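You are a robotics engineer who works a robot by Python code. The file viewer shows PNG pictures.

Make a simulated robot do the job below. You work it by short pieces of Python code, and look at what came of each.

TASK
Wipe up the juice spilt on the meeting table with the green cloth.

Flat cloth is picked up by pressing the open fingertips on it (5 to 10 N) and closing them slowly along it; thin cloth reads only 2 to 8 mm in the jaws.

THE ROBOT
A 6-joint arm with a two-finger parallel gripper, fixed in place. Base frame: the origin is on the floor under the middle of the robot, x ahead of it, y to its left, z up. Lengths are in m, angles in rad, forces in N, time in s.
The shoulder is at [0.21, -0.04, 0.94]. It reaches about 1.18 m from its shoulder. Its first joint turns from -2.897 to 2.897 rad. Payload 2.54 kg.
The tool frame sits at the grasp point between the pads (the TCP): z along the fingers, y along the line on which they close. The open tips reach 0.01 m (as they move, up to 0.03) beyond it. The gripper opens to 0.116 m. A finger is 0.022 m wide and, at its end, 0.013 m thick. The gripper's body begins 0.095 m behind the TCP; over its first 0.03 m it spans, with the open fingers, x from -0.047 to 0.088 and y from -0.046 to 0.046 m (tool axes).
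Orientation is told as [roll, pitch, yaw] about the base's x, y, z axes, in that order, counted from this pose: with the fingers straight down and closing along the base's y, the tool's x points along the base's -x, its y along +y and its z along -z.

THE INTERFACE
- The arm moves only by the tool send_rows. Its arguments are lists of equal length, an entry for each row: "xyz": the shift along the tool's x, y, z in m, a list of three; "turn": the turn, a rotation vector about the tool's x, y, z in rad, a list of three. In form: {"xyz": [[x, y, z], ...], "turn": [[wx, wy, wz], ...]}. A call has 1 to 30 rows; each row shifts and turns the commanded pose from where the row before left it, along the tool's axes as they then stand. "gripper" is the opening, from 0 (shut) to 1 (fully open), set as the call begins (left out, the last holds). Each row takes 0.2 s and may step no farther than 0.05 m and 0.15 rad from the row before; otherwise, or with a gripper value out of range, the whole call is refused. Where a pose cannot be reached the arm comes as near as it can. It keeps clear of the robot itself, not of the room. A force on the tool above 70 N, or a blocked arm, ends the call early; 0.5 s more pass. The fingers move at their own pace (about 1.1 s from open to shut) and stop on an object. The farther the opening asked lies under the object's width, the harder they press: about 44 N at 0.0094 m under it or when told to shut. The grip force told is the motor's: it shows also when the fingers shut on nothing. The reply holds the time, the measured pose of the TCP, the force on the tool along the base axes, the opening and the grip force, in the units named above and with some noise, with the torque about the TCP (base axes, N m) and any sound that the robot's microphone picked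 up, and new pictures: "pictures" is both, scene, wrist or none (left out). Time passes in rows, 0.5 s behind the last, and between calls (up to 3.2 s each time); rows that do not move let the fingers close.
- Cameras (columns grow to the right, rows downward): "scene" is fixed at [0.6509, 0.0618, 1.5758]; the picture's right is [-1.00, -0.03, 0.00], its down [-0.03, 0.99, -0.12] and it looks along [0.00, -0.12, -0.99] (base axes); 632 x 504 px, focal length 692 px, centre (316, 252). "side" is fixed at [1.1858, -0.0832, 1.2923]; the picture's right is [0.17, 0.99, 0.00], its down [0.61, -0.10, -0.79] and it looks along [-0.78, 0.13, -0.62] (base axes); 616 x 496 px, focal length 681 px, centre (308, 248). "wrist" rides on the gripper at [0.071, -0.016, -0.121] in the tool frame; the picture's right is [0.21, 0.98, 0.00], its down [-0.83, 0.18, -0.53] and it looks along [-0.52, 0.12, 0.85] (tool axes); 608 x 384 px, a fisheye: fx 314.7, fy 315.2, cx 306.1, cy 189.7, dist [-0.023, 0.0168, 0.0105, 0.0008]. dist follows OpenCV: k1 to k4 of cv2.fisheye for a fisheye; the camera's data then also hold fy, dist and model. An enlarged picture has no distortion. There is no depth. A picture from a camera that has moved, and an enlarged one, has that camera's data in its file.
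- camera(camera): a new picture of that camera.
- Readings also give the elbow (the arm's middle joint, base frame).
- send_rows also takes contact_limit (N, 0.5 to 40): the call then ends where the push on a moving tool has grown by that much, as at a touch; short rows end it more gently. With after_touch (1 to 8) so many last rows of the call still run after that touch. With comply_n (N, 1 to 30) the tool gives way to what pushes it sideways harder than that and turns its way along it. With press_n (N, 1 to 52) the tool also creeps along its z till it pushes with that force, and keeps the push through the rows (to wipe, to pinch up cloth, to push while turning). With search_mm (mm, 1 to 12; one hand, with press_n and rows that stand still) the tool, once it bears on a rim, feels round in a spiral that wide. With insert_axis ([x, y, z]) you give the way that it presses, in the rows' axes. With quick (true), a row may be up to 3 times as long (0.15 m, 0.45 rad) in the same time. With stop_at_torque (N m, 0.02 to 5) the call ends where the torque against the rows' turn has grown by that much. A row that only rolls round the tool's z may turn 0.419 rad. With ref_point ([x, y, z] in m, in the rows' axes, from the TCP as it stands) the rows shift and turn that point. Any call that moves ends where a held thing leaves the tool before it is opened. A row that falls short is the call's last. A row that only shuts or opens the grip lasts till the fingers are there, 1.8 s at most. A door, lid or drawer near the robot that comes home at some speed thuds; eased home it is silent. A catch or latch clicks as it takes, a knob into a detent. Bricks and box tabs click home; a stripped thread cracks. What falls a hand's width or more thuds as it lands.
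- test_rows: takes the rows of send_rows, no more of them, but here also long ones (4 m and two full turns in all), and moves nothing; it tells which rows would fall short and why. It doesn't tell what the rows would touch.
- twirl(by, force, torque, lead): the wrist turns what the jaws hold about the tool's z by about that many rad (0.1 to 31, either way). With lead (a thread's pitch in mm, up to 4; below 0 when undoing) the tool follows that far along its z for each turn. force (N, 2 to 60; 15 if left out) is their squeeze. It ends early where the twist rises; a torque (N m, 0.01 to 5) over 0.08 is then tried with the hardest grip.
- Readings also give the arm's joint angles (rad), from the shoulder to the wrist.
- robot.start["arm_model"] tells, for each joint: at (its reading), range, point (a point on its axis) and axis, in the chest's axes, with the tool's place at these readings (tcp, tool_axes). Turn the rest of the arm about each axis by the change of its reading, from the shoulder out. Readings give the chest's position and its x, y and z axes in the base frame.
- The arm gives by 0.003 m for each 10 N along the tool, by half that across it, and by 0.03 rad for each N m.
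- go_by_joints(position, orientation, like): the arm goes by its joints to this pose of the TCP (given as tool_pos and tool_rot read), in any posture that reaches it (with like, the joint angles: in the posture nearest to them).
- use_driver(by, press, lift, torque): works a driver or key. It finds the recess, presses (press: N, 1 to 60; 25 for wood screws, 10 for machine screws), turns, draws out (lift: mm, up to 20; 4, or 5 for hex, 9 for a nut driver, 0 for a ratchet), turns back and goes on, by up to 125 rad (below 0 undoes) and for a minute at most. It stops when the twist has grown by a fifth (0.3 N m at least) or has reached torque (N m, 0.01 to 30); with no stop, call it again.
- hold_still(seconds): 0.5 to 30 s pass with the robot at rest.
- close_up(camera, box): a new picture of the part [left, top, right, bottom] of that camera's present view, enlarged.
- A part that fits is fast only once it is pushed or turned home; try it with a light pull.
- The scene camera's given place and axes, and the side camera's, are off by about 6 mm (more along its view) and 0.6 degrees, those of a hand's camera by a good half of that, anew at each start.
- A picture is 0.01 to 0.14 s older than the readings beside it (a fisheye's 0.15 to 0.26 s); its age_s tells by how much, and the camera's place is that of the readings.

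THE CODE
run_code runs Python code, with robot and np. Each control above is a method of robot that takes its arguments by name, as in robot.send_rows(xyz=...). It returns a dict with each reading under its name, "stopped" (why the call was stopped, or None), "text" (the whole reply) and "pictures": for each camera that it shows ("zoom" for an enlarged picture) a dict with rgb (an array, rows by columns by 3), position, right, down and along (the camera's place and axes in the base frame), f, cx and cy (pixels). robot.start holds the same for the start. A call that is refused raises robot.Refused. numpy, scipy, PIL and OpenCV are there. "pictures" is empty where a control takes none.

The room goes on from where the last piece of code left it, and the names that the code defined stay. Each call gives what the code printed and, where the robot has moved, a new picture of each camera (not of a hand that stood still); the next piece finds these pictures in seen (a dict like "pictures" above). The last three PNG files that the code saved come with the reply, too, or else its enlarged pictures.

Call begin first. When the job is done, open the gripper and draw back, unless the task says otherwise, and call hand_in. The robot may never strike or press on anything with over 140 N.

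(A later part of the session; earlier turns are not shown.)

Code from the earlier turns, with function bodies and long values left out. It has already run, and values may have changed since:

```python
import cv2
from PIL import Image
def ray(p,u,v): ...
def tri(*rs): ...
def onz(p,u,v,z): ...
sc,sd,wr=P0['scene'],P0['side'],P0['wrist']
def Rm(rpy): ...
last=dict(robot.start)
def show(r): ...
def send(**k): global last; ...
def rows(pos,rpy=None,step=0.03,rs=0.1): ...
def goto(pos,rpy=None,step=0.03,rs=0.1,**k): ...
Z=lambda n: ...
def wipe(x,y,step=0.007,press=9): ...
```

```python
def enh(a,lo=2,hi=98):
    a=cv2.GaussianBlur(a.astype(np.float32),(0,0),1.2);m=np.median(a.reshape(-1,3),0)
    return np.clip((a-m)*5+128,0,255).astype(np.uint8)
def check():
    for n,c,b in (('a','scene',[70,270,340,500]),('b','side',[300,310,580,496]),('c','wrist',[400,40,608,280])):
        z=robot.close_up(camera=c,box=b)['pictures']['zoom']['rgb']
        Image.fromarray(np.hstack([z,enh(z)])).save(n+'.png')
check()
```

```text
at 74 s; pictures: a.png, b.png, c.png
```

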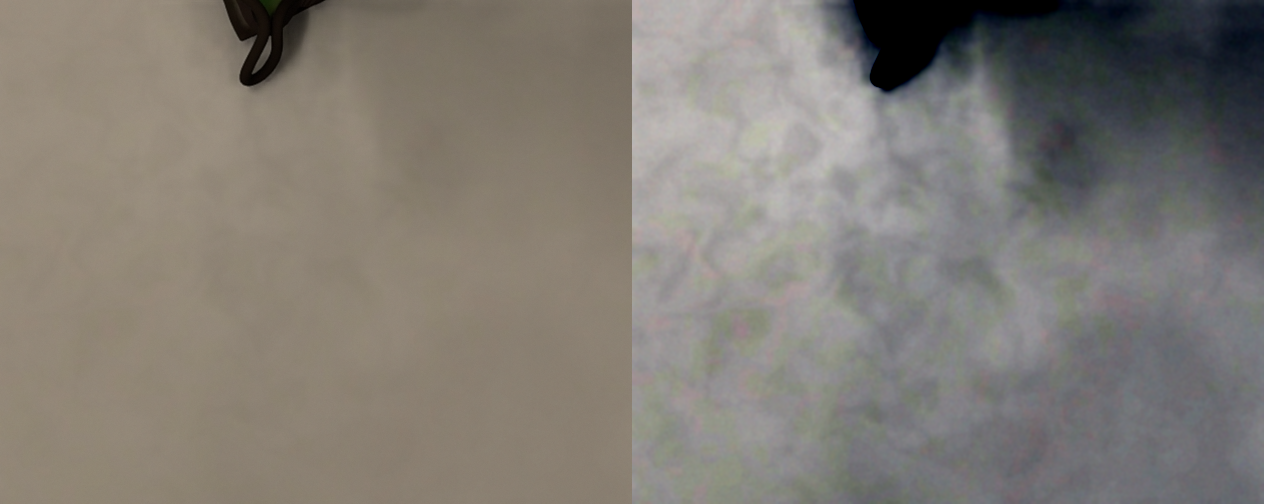

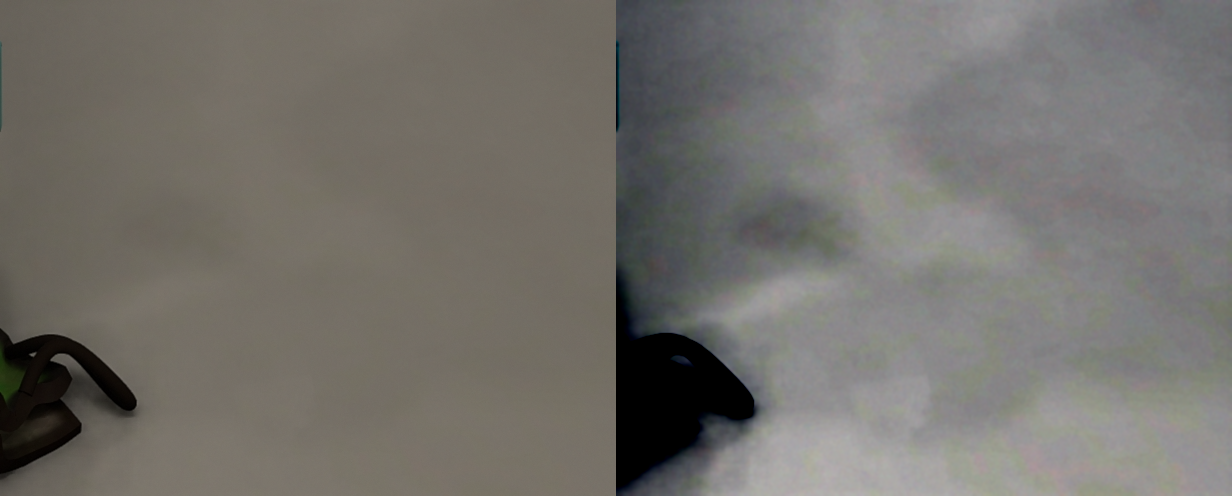

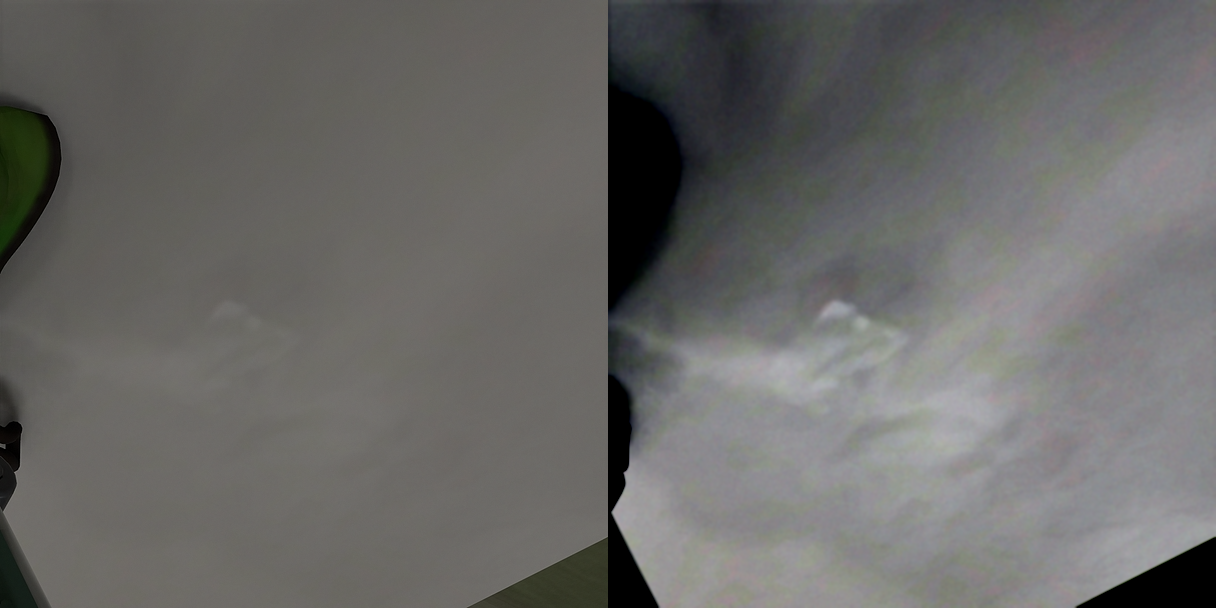

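```python
wipe(0.715,-0.02,press=10)
wipe(0.715,0.17,press=10)
wipe(0.750,0.17,press=10)
wipe(0.750,-0.02,press=10)
wipe(0.850,-0.02,press=10)
wipe(0.850,0.17,press=10)
wipe(0.815,0.17,press=10)
wipe(0.815,-0.02,press=10)
wipe(0.780,-0.02,press=10)
wipe(0.780,0.20,press=10)
```

```text
{'t': 77.5, 'tool_pos': [0.716, -0.0225, 0.8019], 'tool_rot': [0.001, 0.002, 0.242], 'contact_force': [2.7, -1.3, 10.4], 'torque': [-0.08, -0.07, 0.01], 'grip_width': 0.0176, 'grasp_force': 41.3, 'stopped': None}
{'t': 83.8, 'tool_pos': [0.7148, 0.1709, 0.8006], 'tool_rot': [-0.005, 0.007, 0.239], 'contact_force': [-0.5, -2.2, 10.4], 'torque': [-0.15, 0.03, -0.03], 'grip_width': 0.0176, 'grasp_force': 41.7, 'stopped': None}
{'t': 85.8, 'tool_pos': [0.7486, 0.1711, 0.8016], 'tool_rot': [0.003, 0.011, 0.237], 'contact_force': [-3.4, -0.6, 9.4], 'torque': [0.02, 0.13, -0.03], 'grip_width': 0.0176, 'grasp_force': 41.0, 'stopped': None}
{'t': 92.0, 'tool_pos': [0.7499, -0.0173, 0.8003], 'tool_rot': [0.008, 0.004, 0.239], 'contact_force': [0.2, 2.0, 10.3], 'torque': [0.1, 0.05, -0.04], 'grip_width': 0.0176, 'grasp_force': 41.3, 'stopped': None}
{'t': 95.7, 'tool_pos': [0.8486, -0.0228, 0.8014], 'tool_rot': [0.006, 0.01, 0.238], 'contact_force': [-3.0, -0.5, 9.9], 'torque': [0.02, 0.17, -0.04], 'grip_width': 0.0176, 'grasp_force': 41.3, 'stopped': None}
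{'t': 101.9, 'tool_pos': [0.8506, 0.1689, 0.8005], 'tool_rot': [-0.002, 0.008, 0.238], 'contact_force': [-0.1, -3.3, 10.5], 'torque': [-0.15, 0.02, -0.06], 'grip_width': 0.0176, 'grasp_force': 41.9, 'stopped': None}
{'t': 103.7, 'tool_pos': [0.8177, 0.172, 0.8002], 'tool_rot': [0.0, 0.001, 0.239], 'contact_force': [3.6, -0.8, 9.8], 'torque': [-0.04, -0.06, 0.0], 'grip_width': 0.0176, 'grasp_force': 41.3, 'stopped': None}
{'t': 110.0, 'tool_pos': [0.8133, -0.0165, 0.8017], 'tool_rot': [0.008, 0.004, 0.24], 'contact_force': [-0.5, 2.6, 10.7], 'torque': [0.16, 0.01, -0.07], 'grip_width': 0.0176, 'grasp_force': 41.2, 'stopped': None}
{'t': 111.6, 'tool_pos': [0.7801, -0.0228, 0.801], 'tool_rot': [0.002, 0.0, 0.239], 'contact_force': [3.4, 0.2, 10.7], 'torque': [-0.04, -0.1, -0.02], 'grip_width': 0.0176, 'grasp_force': 41.4, 'stopped': None}
{'t': 118.3, 'tool_pos': [0.7794, 0.1864, 0.8], 'tool_rot': [-0.003, 0.005, 0.238], 'contact_force': [-0.2, -3.2, 10.3], 'torque': [-0.19, 0.03, -0.04], 'grip_width': 0.0176, 'grasp_force': 41.4, 'stopped': None}
{'t': 119.3, 'tool_pos': [0.7782, 0.2012, 0.7998], 'tool_rot': [-0.003, 0.007, 0.237], 'contact_force': [-1.3, -2.7, 10.3], 'torque': [-0.14, 0.06, 0.0], 'grip_width': 0.0176, 'grasp_force': 41.7, 'stopped': None}
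at 119 s; pictures: scene, wrist, side
```

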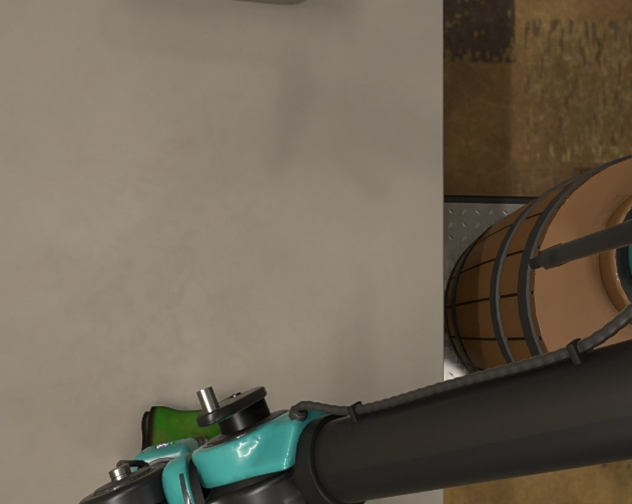

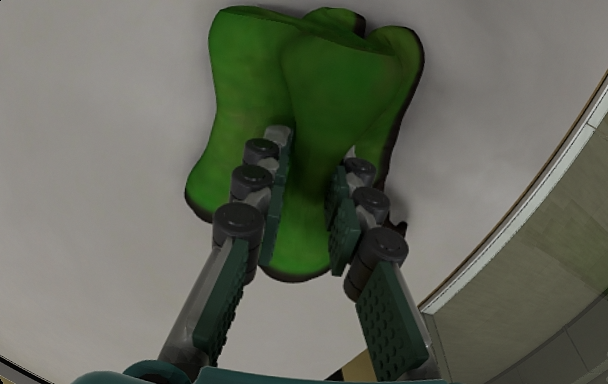

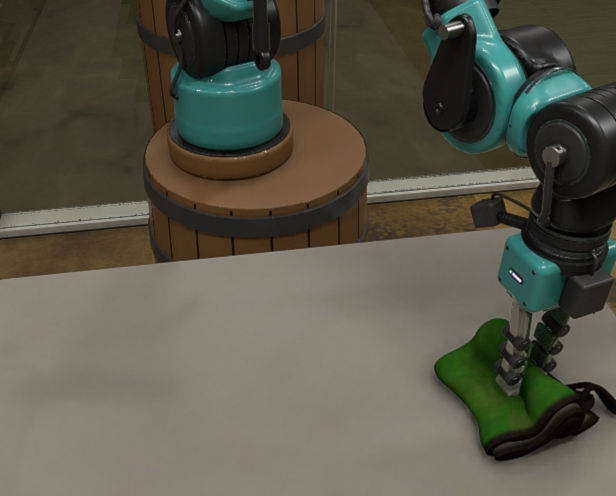

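```python
for n,c,b in (('a','scene',[90,220,320,404]),('b','side',[260,330,470,496]),('c','wrist',[0,0,200,230])):
    z=robot.close_up(camera=c,box=b)['pictures']['zoom']['rgb']
    Image.fromarray(np.hstack([z,enh(z)])).save(n+'.png')
```

```text
at 119 s; pictures: a.png, b.png, c.png
```

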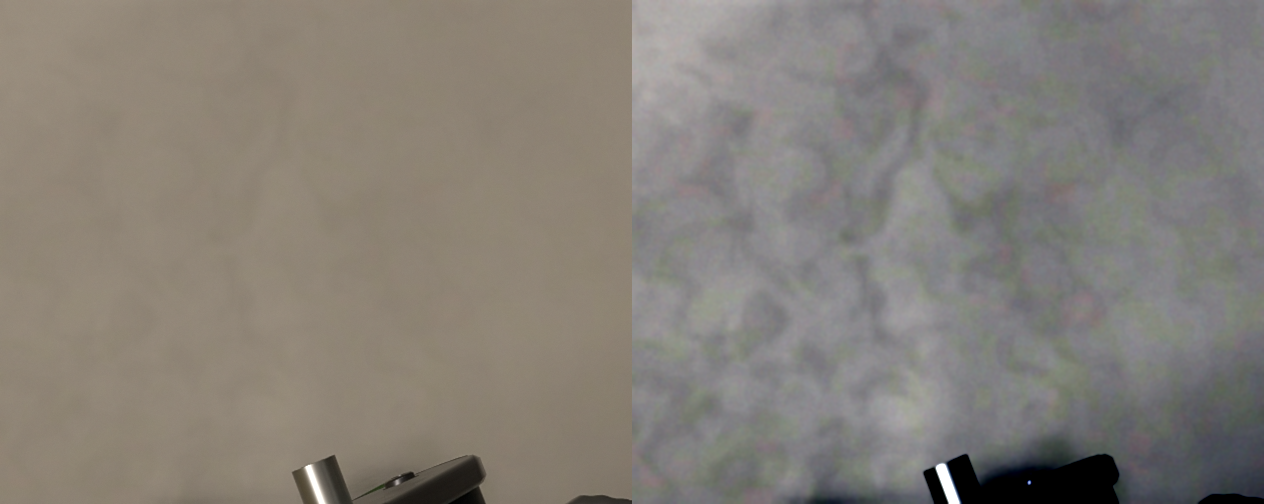

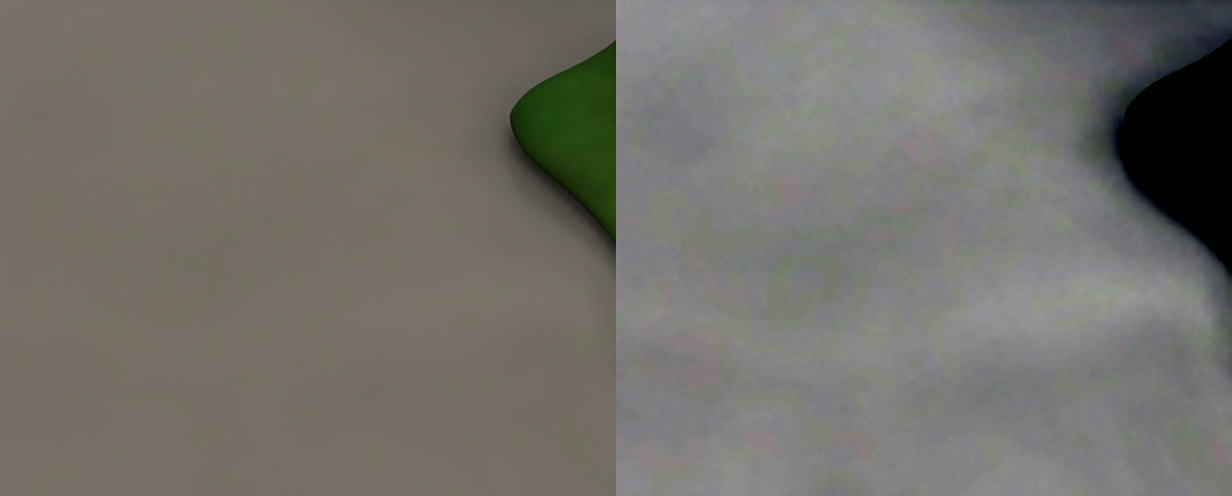

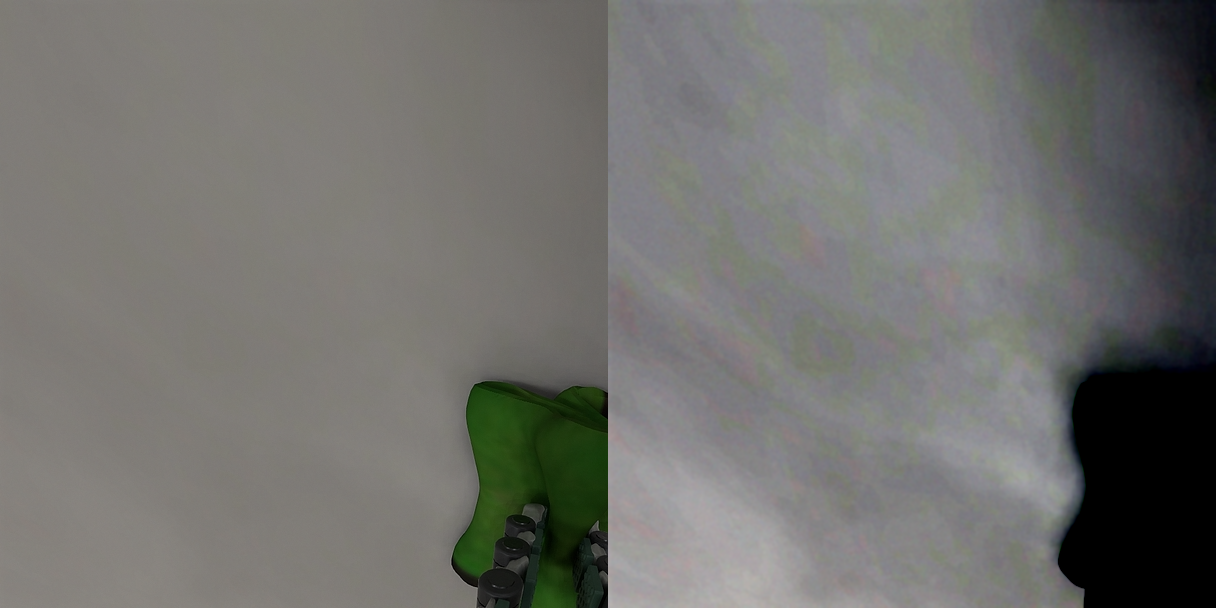

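```python
goto([0.778,0.201,0.885],[0,0,0.24],step=0.01)
goto([0.755,-0.082,0.885],[0,0,0.243],step=0.02)
send(**Z(3))
```

```text
{'t': 122.0, 'tool_pos': [0.7787, 0.2006, 0.8822], 'tool_rot': [0.008, -0.004, 0.241], 'contact_force': [0.3, -0.3, -0.6], 'torque': [0.08, 0.05, 0.01], 'grip_width': 0.0176, 'grasp_force': 41.3, 'stopped': None}
{'t': 125.7, 'tool_pos': [0.7551, -0.0826, 0.8852], 'tool_rot': [0.002, -0.001, 0.241], 'contact_force': [0.0, 0.1, -0.6], 'torque': [0.06, 0.04, -0.01], 'grip_width': 0.0176, 'grasp_force': 40.6, 'stopped': None}
{'t': 127.2, 'tool_pos': [0.7534, -0.0824, 0.8862], 'tool_rot': [0.002, -0.001, 0.241], 'contact_force': [0.8, 0.5, -1.0], 'torque': [0.12, -0.01, -0.04], 'grip_width': 0.0176, 'grasp_force': 41.6, 'stopped': None}
at 127 s; pictures: scene, wrist, side
```

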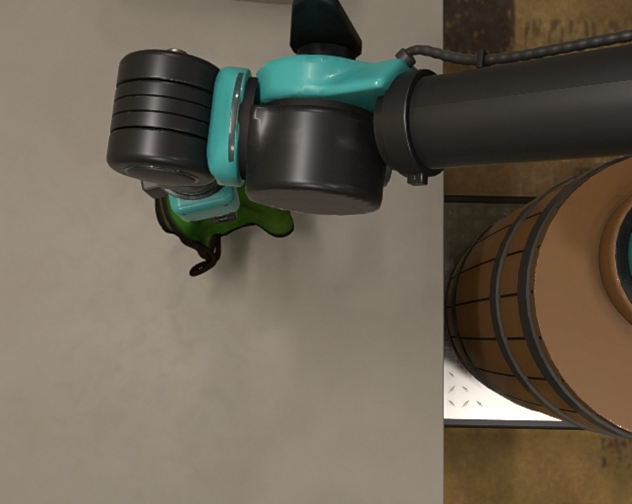

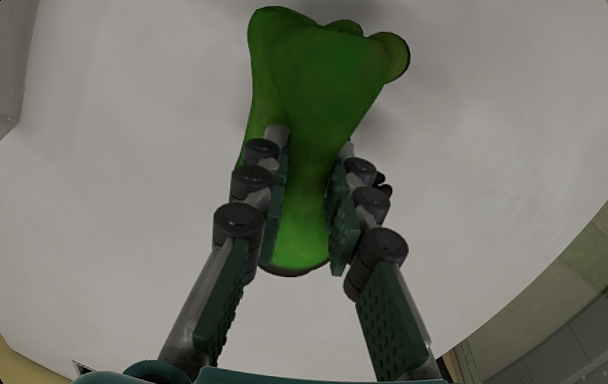

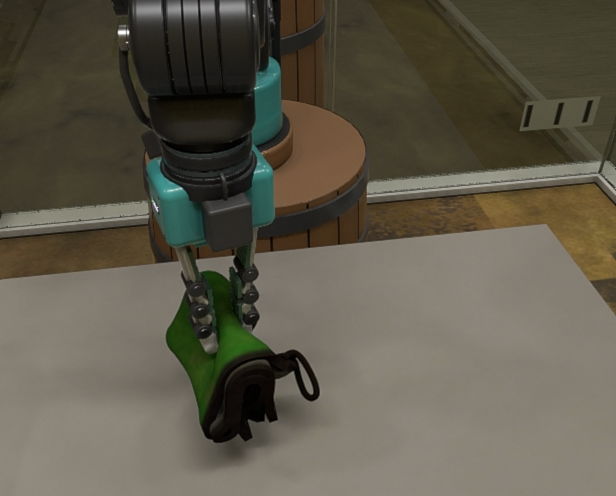

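```python
goto([0.755,-0.082,0.828],[0,0,0.243],step=0.008)
goto([0.761,-0.106,0.808],[0,0,0.243],step=0.004,contact_limit=6)
send(**Z(4),press_n=4)
for g in (0.2,0.3,0.4,0.5,0.6,0.7):
    send(**Z(3),press_n=4,gripper=g)
```

```text
{'t': 129.5, 'tool_pos': [0.7563, -0.0817, 0.8278], 'tool_rot': [-0.002, 0.004, 0.248], 'contact_force': [0.0, 0.0, -0.4], 'torque': [0.05, 0.03, -0.07], 'grip_width': 0.0176, 'grasp_force': 41.5, 'stopped': None}
{'t': 131.8, 'tool_pos': [0.7612, -0.1061, 0.8079], 'tool_rot': [0.0, 0.004, 0.248], 'contact_force': [0.6, 0.3, -0.1], 'torque': [0.12, 0.01, -0.03], 'grip_width': 0.0176, 'grasp_force': 41.5, 'stopped': None}
{'t': 133.1, 'tool_pos': [0.7601, -0.1061, 0.8056], 'tool_rot': [0.0, 0.004, 0.248], 'contact_force': [0.7, -1.1, -0.3], 'torque': [0.11, 0.02, -0.09], 'grip_width': 0.0176, 'grasp_force': 41.6, 'stopped': None}
{'t': 138.7, 'tool_pos': [0.761, -0.1065, 0.8061], 'tool_rot': [-0.001, -0.006, 0.237], 'contact_force': [0.6, 0.3, 0.2], 'torque': [0.03, -0.01, -0.01], 'grip_width': 0.0245, 'grasp_force': 4.7, 'stopped': None}
{'t': 140.2, 'tool_pos': [0.7608, -0.1055, 0.8032], 'tool_rot': [-0.001, -0.004, 0.237], 'contact_force': [0.1, -0.3, 0.9], 'torque': [-0.01, 0.01, -0.02], 'grip_width': 0.0344, 'grasp_force': 0.0, 'stopped': None}
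{'t': 146.0, 'tool_pos': [0.7607, -0.1073, 0.7942], 'tool_rot': [0.0, -0.004, 0.237], 'contact_force': [-0.4, -0.3, 3.2], 'torque': [0.02, 0.02, -0.02], 'grip_width': 0.0466, 'grasp_force': 0.5, 'stopped': None}
{'t': 151.6, 'tool_pos': [0.7609, -0.1062, 0.7939], 'tool_rot': [0.002, -0.002, 0.238], 'contact_force': [0.0, -0.4, 1.6], 'torque': [-0.03, -0.01, -0.01], 'grip_width': 0.0575, 'grasp_force': 0.1, 'stopped': None}
{'t': 157.2, 'tool_pos': [0.7612, -0.1059, 0.7934], 'tool_rot': [0.002, 0.0, 0.238], 'contact_force': [0.6, 0.7, 0.7], 'torque': [-0.02, 0.01, -0.02], 'grip_width': 0.0694, 'grasp_force': 0.3, 'stopped': None}
{'t': 158.6, 'tool_pos': [0.7605, -0.1055, 0.7906], 'tool_rot': [0.002, 0.0, 0.238], 'contact_force': [-0.1, 0.3, 0.5], 'torque': [0.0, 0.01, 0.0], 'grip_width': 0.0817, 'grasp_force': 0.1, 'stopped': None}
at 159 s; pictures: scene, wrist, side
```

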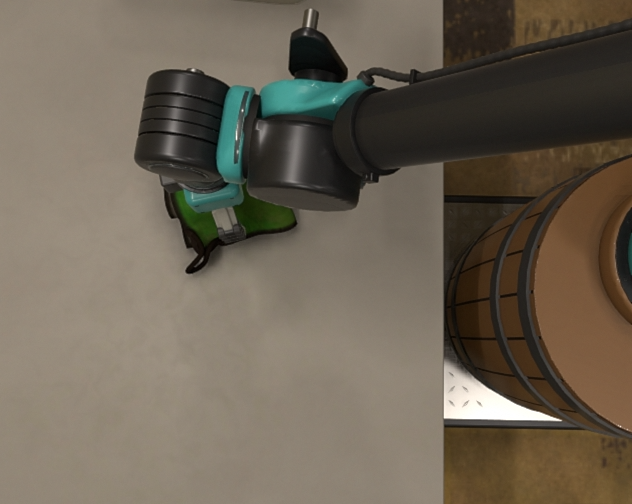

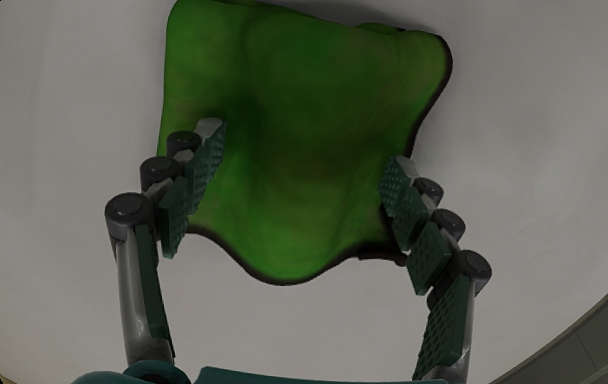

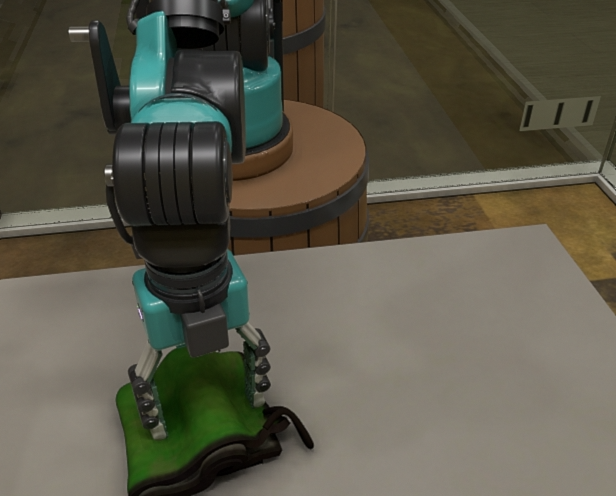

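```python
goto([0.7605,-0.1055,0.88],[0,0,0.238],step=0.01)
goto([0.56,-0.07,0.97],[0,0,0.0],step=0.025,gripper=1.0)
goto([0.49,-0.062,0.97],[0,0,0.0],step=0.025)
robot.hold_still(seconds=2)
for n,c,b in (('a','scene',[60,90,400,500]),('b','side',[80,290,600,496]),('c','wrist',[140,160,440,360])):
    z=robot.close_up(camera=c,box=b)['pictures']['zoom']['rgb']
    Image.fromarray(np.hstack([z,enh(z)])).save(n+'.png')
```

```text
{'t': 160.9, 'tool_pos': [0.76, -0.1057, 0.8801], 'tool_rot': [0.002, 0.0, 0.238], 'contact_force': [0.3, -0.5, -0.2], 'torque': [-0.06, -0.03, 0.02], 'grip_width': 0.0817, 'grasp_force': 0.0, 'stopped': None}
{'t': 163.1, 'tool_pos': [0.5597, -0.072, 0.9708], 'tool_rot': [0.0, -0.007, 0.006], 'contact_force': [-0.1, 0.0, -0.1], 'torque': [-0.01, 0.0, -0.04], 'grip_width': 0.1156, 'grasp_force': 0.1, 'stopped': None}
{'t': 164.1, 'tool_pos': [0.4903, -0.0608, 0.97], 'tool_rot': [-0.001, 0.003, -0.003], 'contact_force': [0.4, 0.1, -0.1], 'torque': [-0.01, -0.02, 0.03], 'grip_width': 0.1156, 'grasp_force': 0.0, 'stopped': None}
at 166 s; pictures: scene, wrist, side, a.png, b.png, c.png
```

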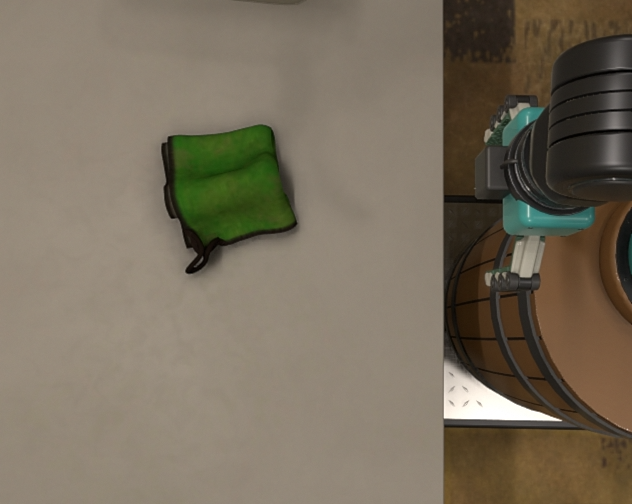

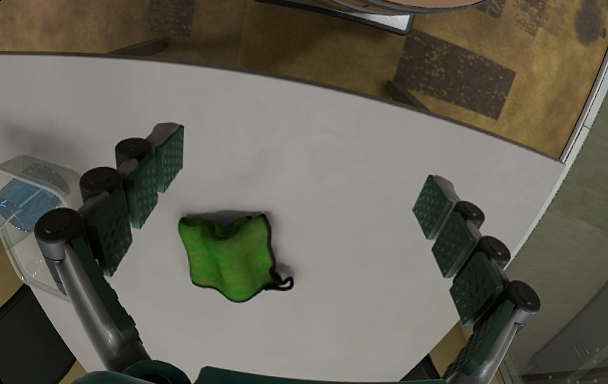

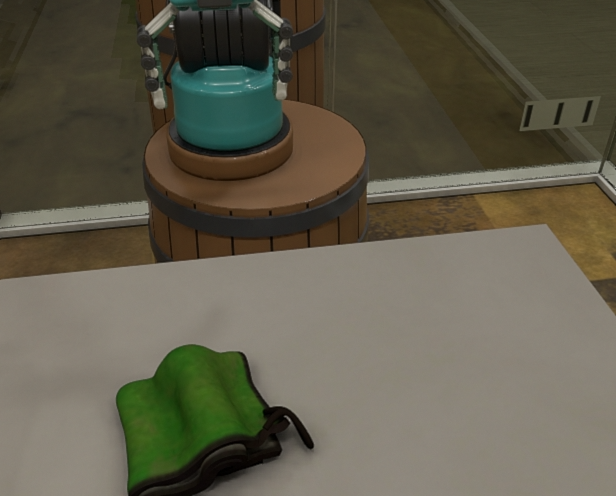

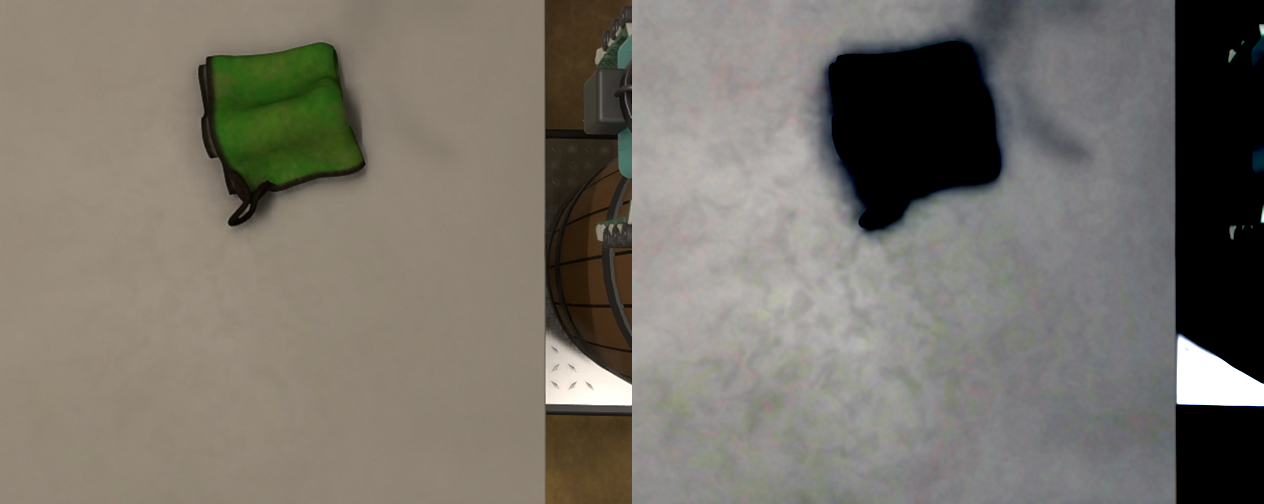

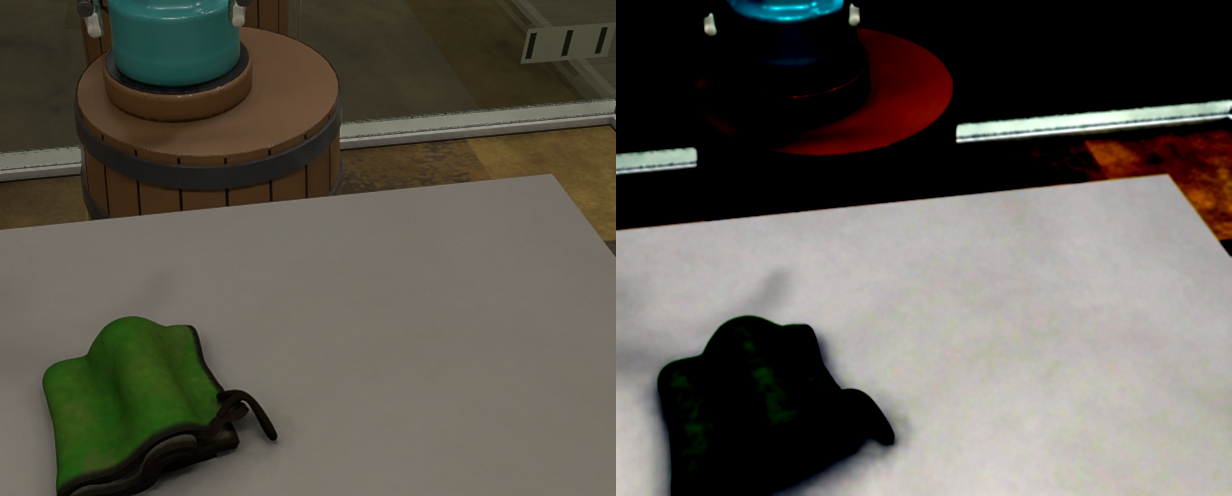

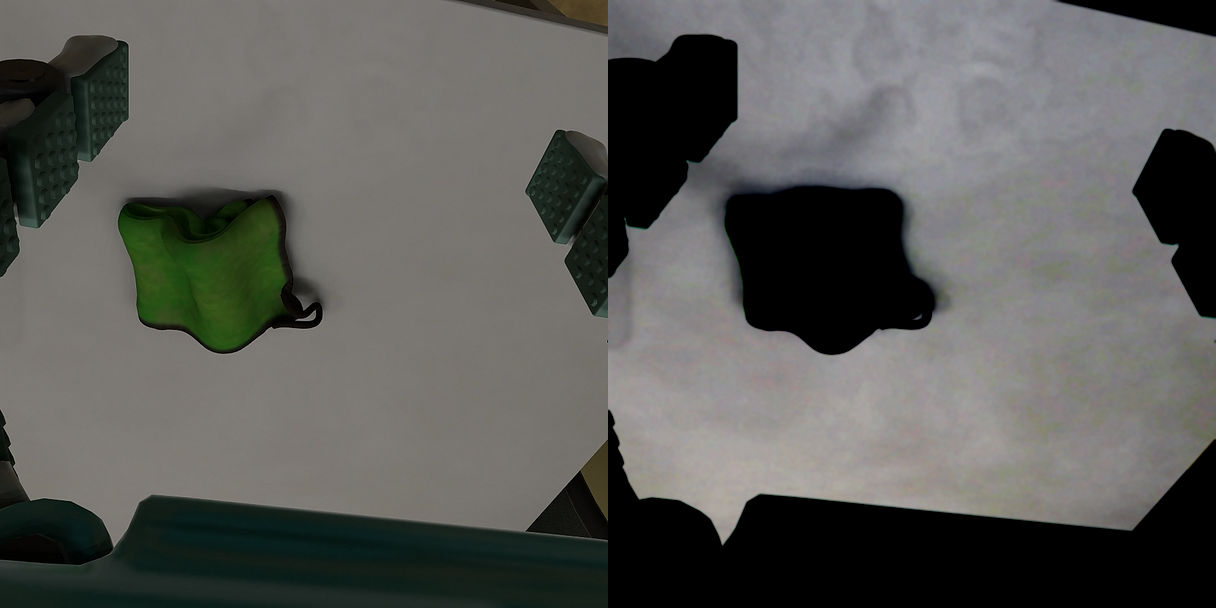

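Request:
hand_in()

```text
Handed in.
```

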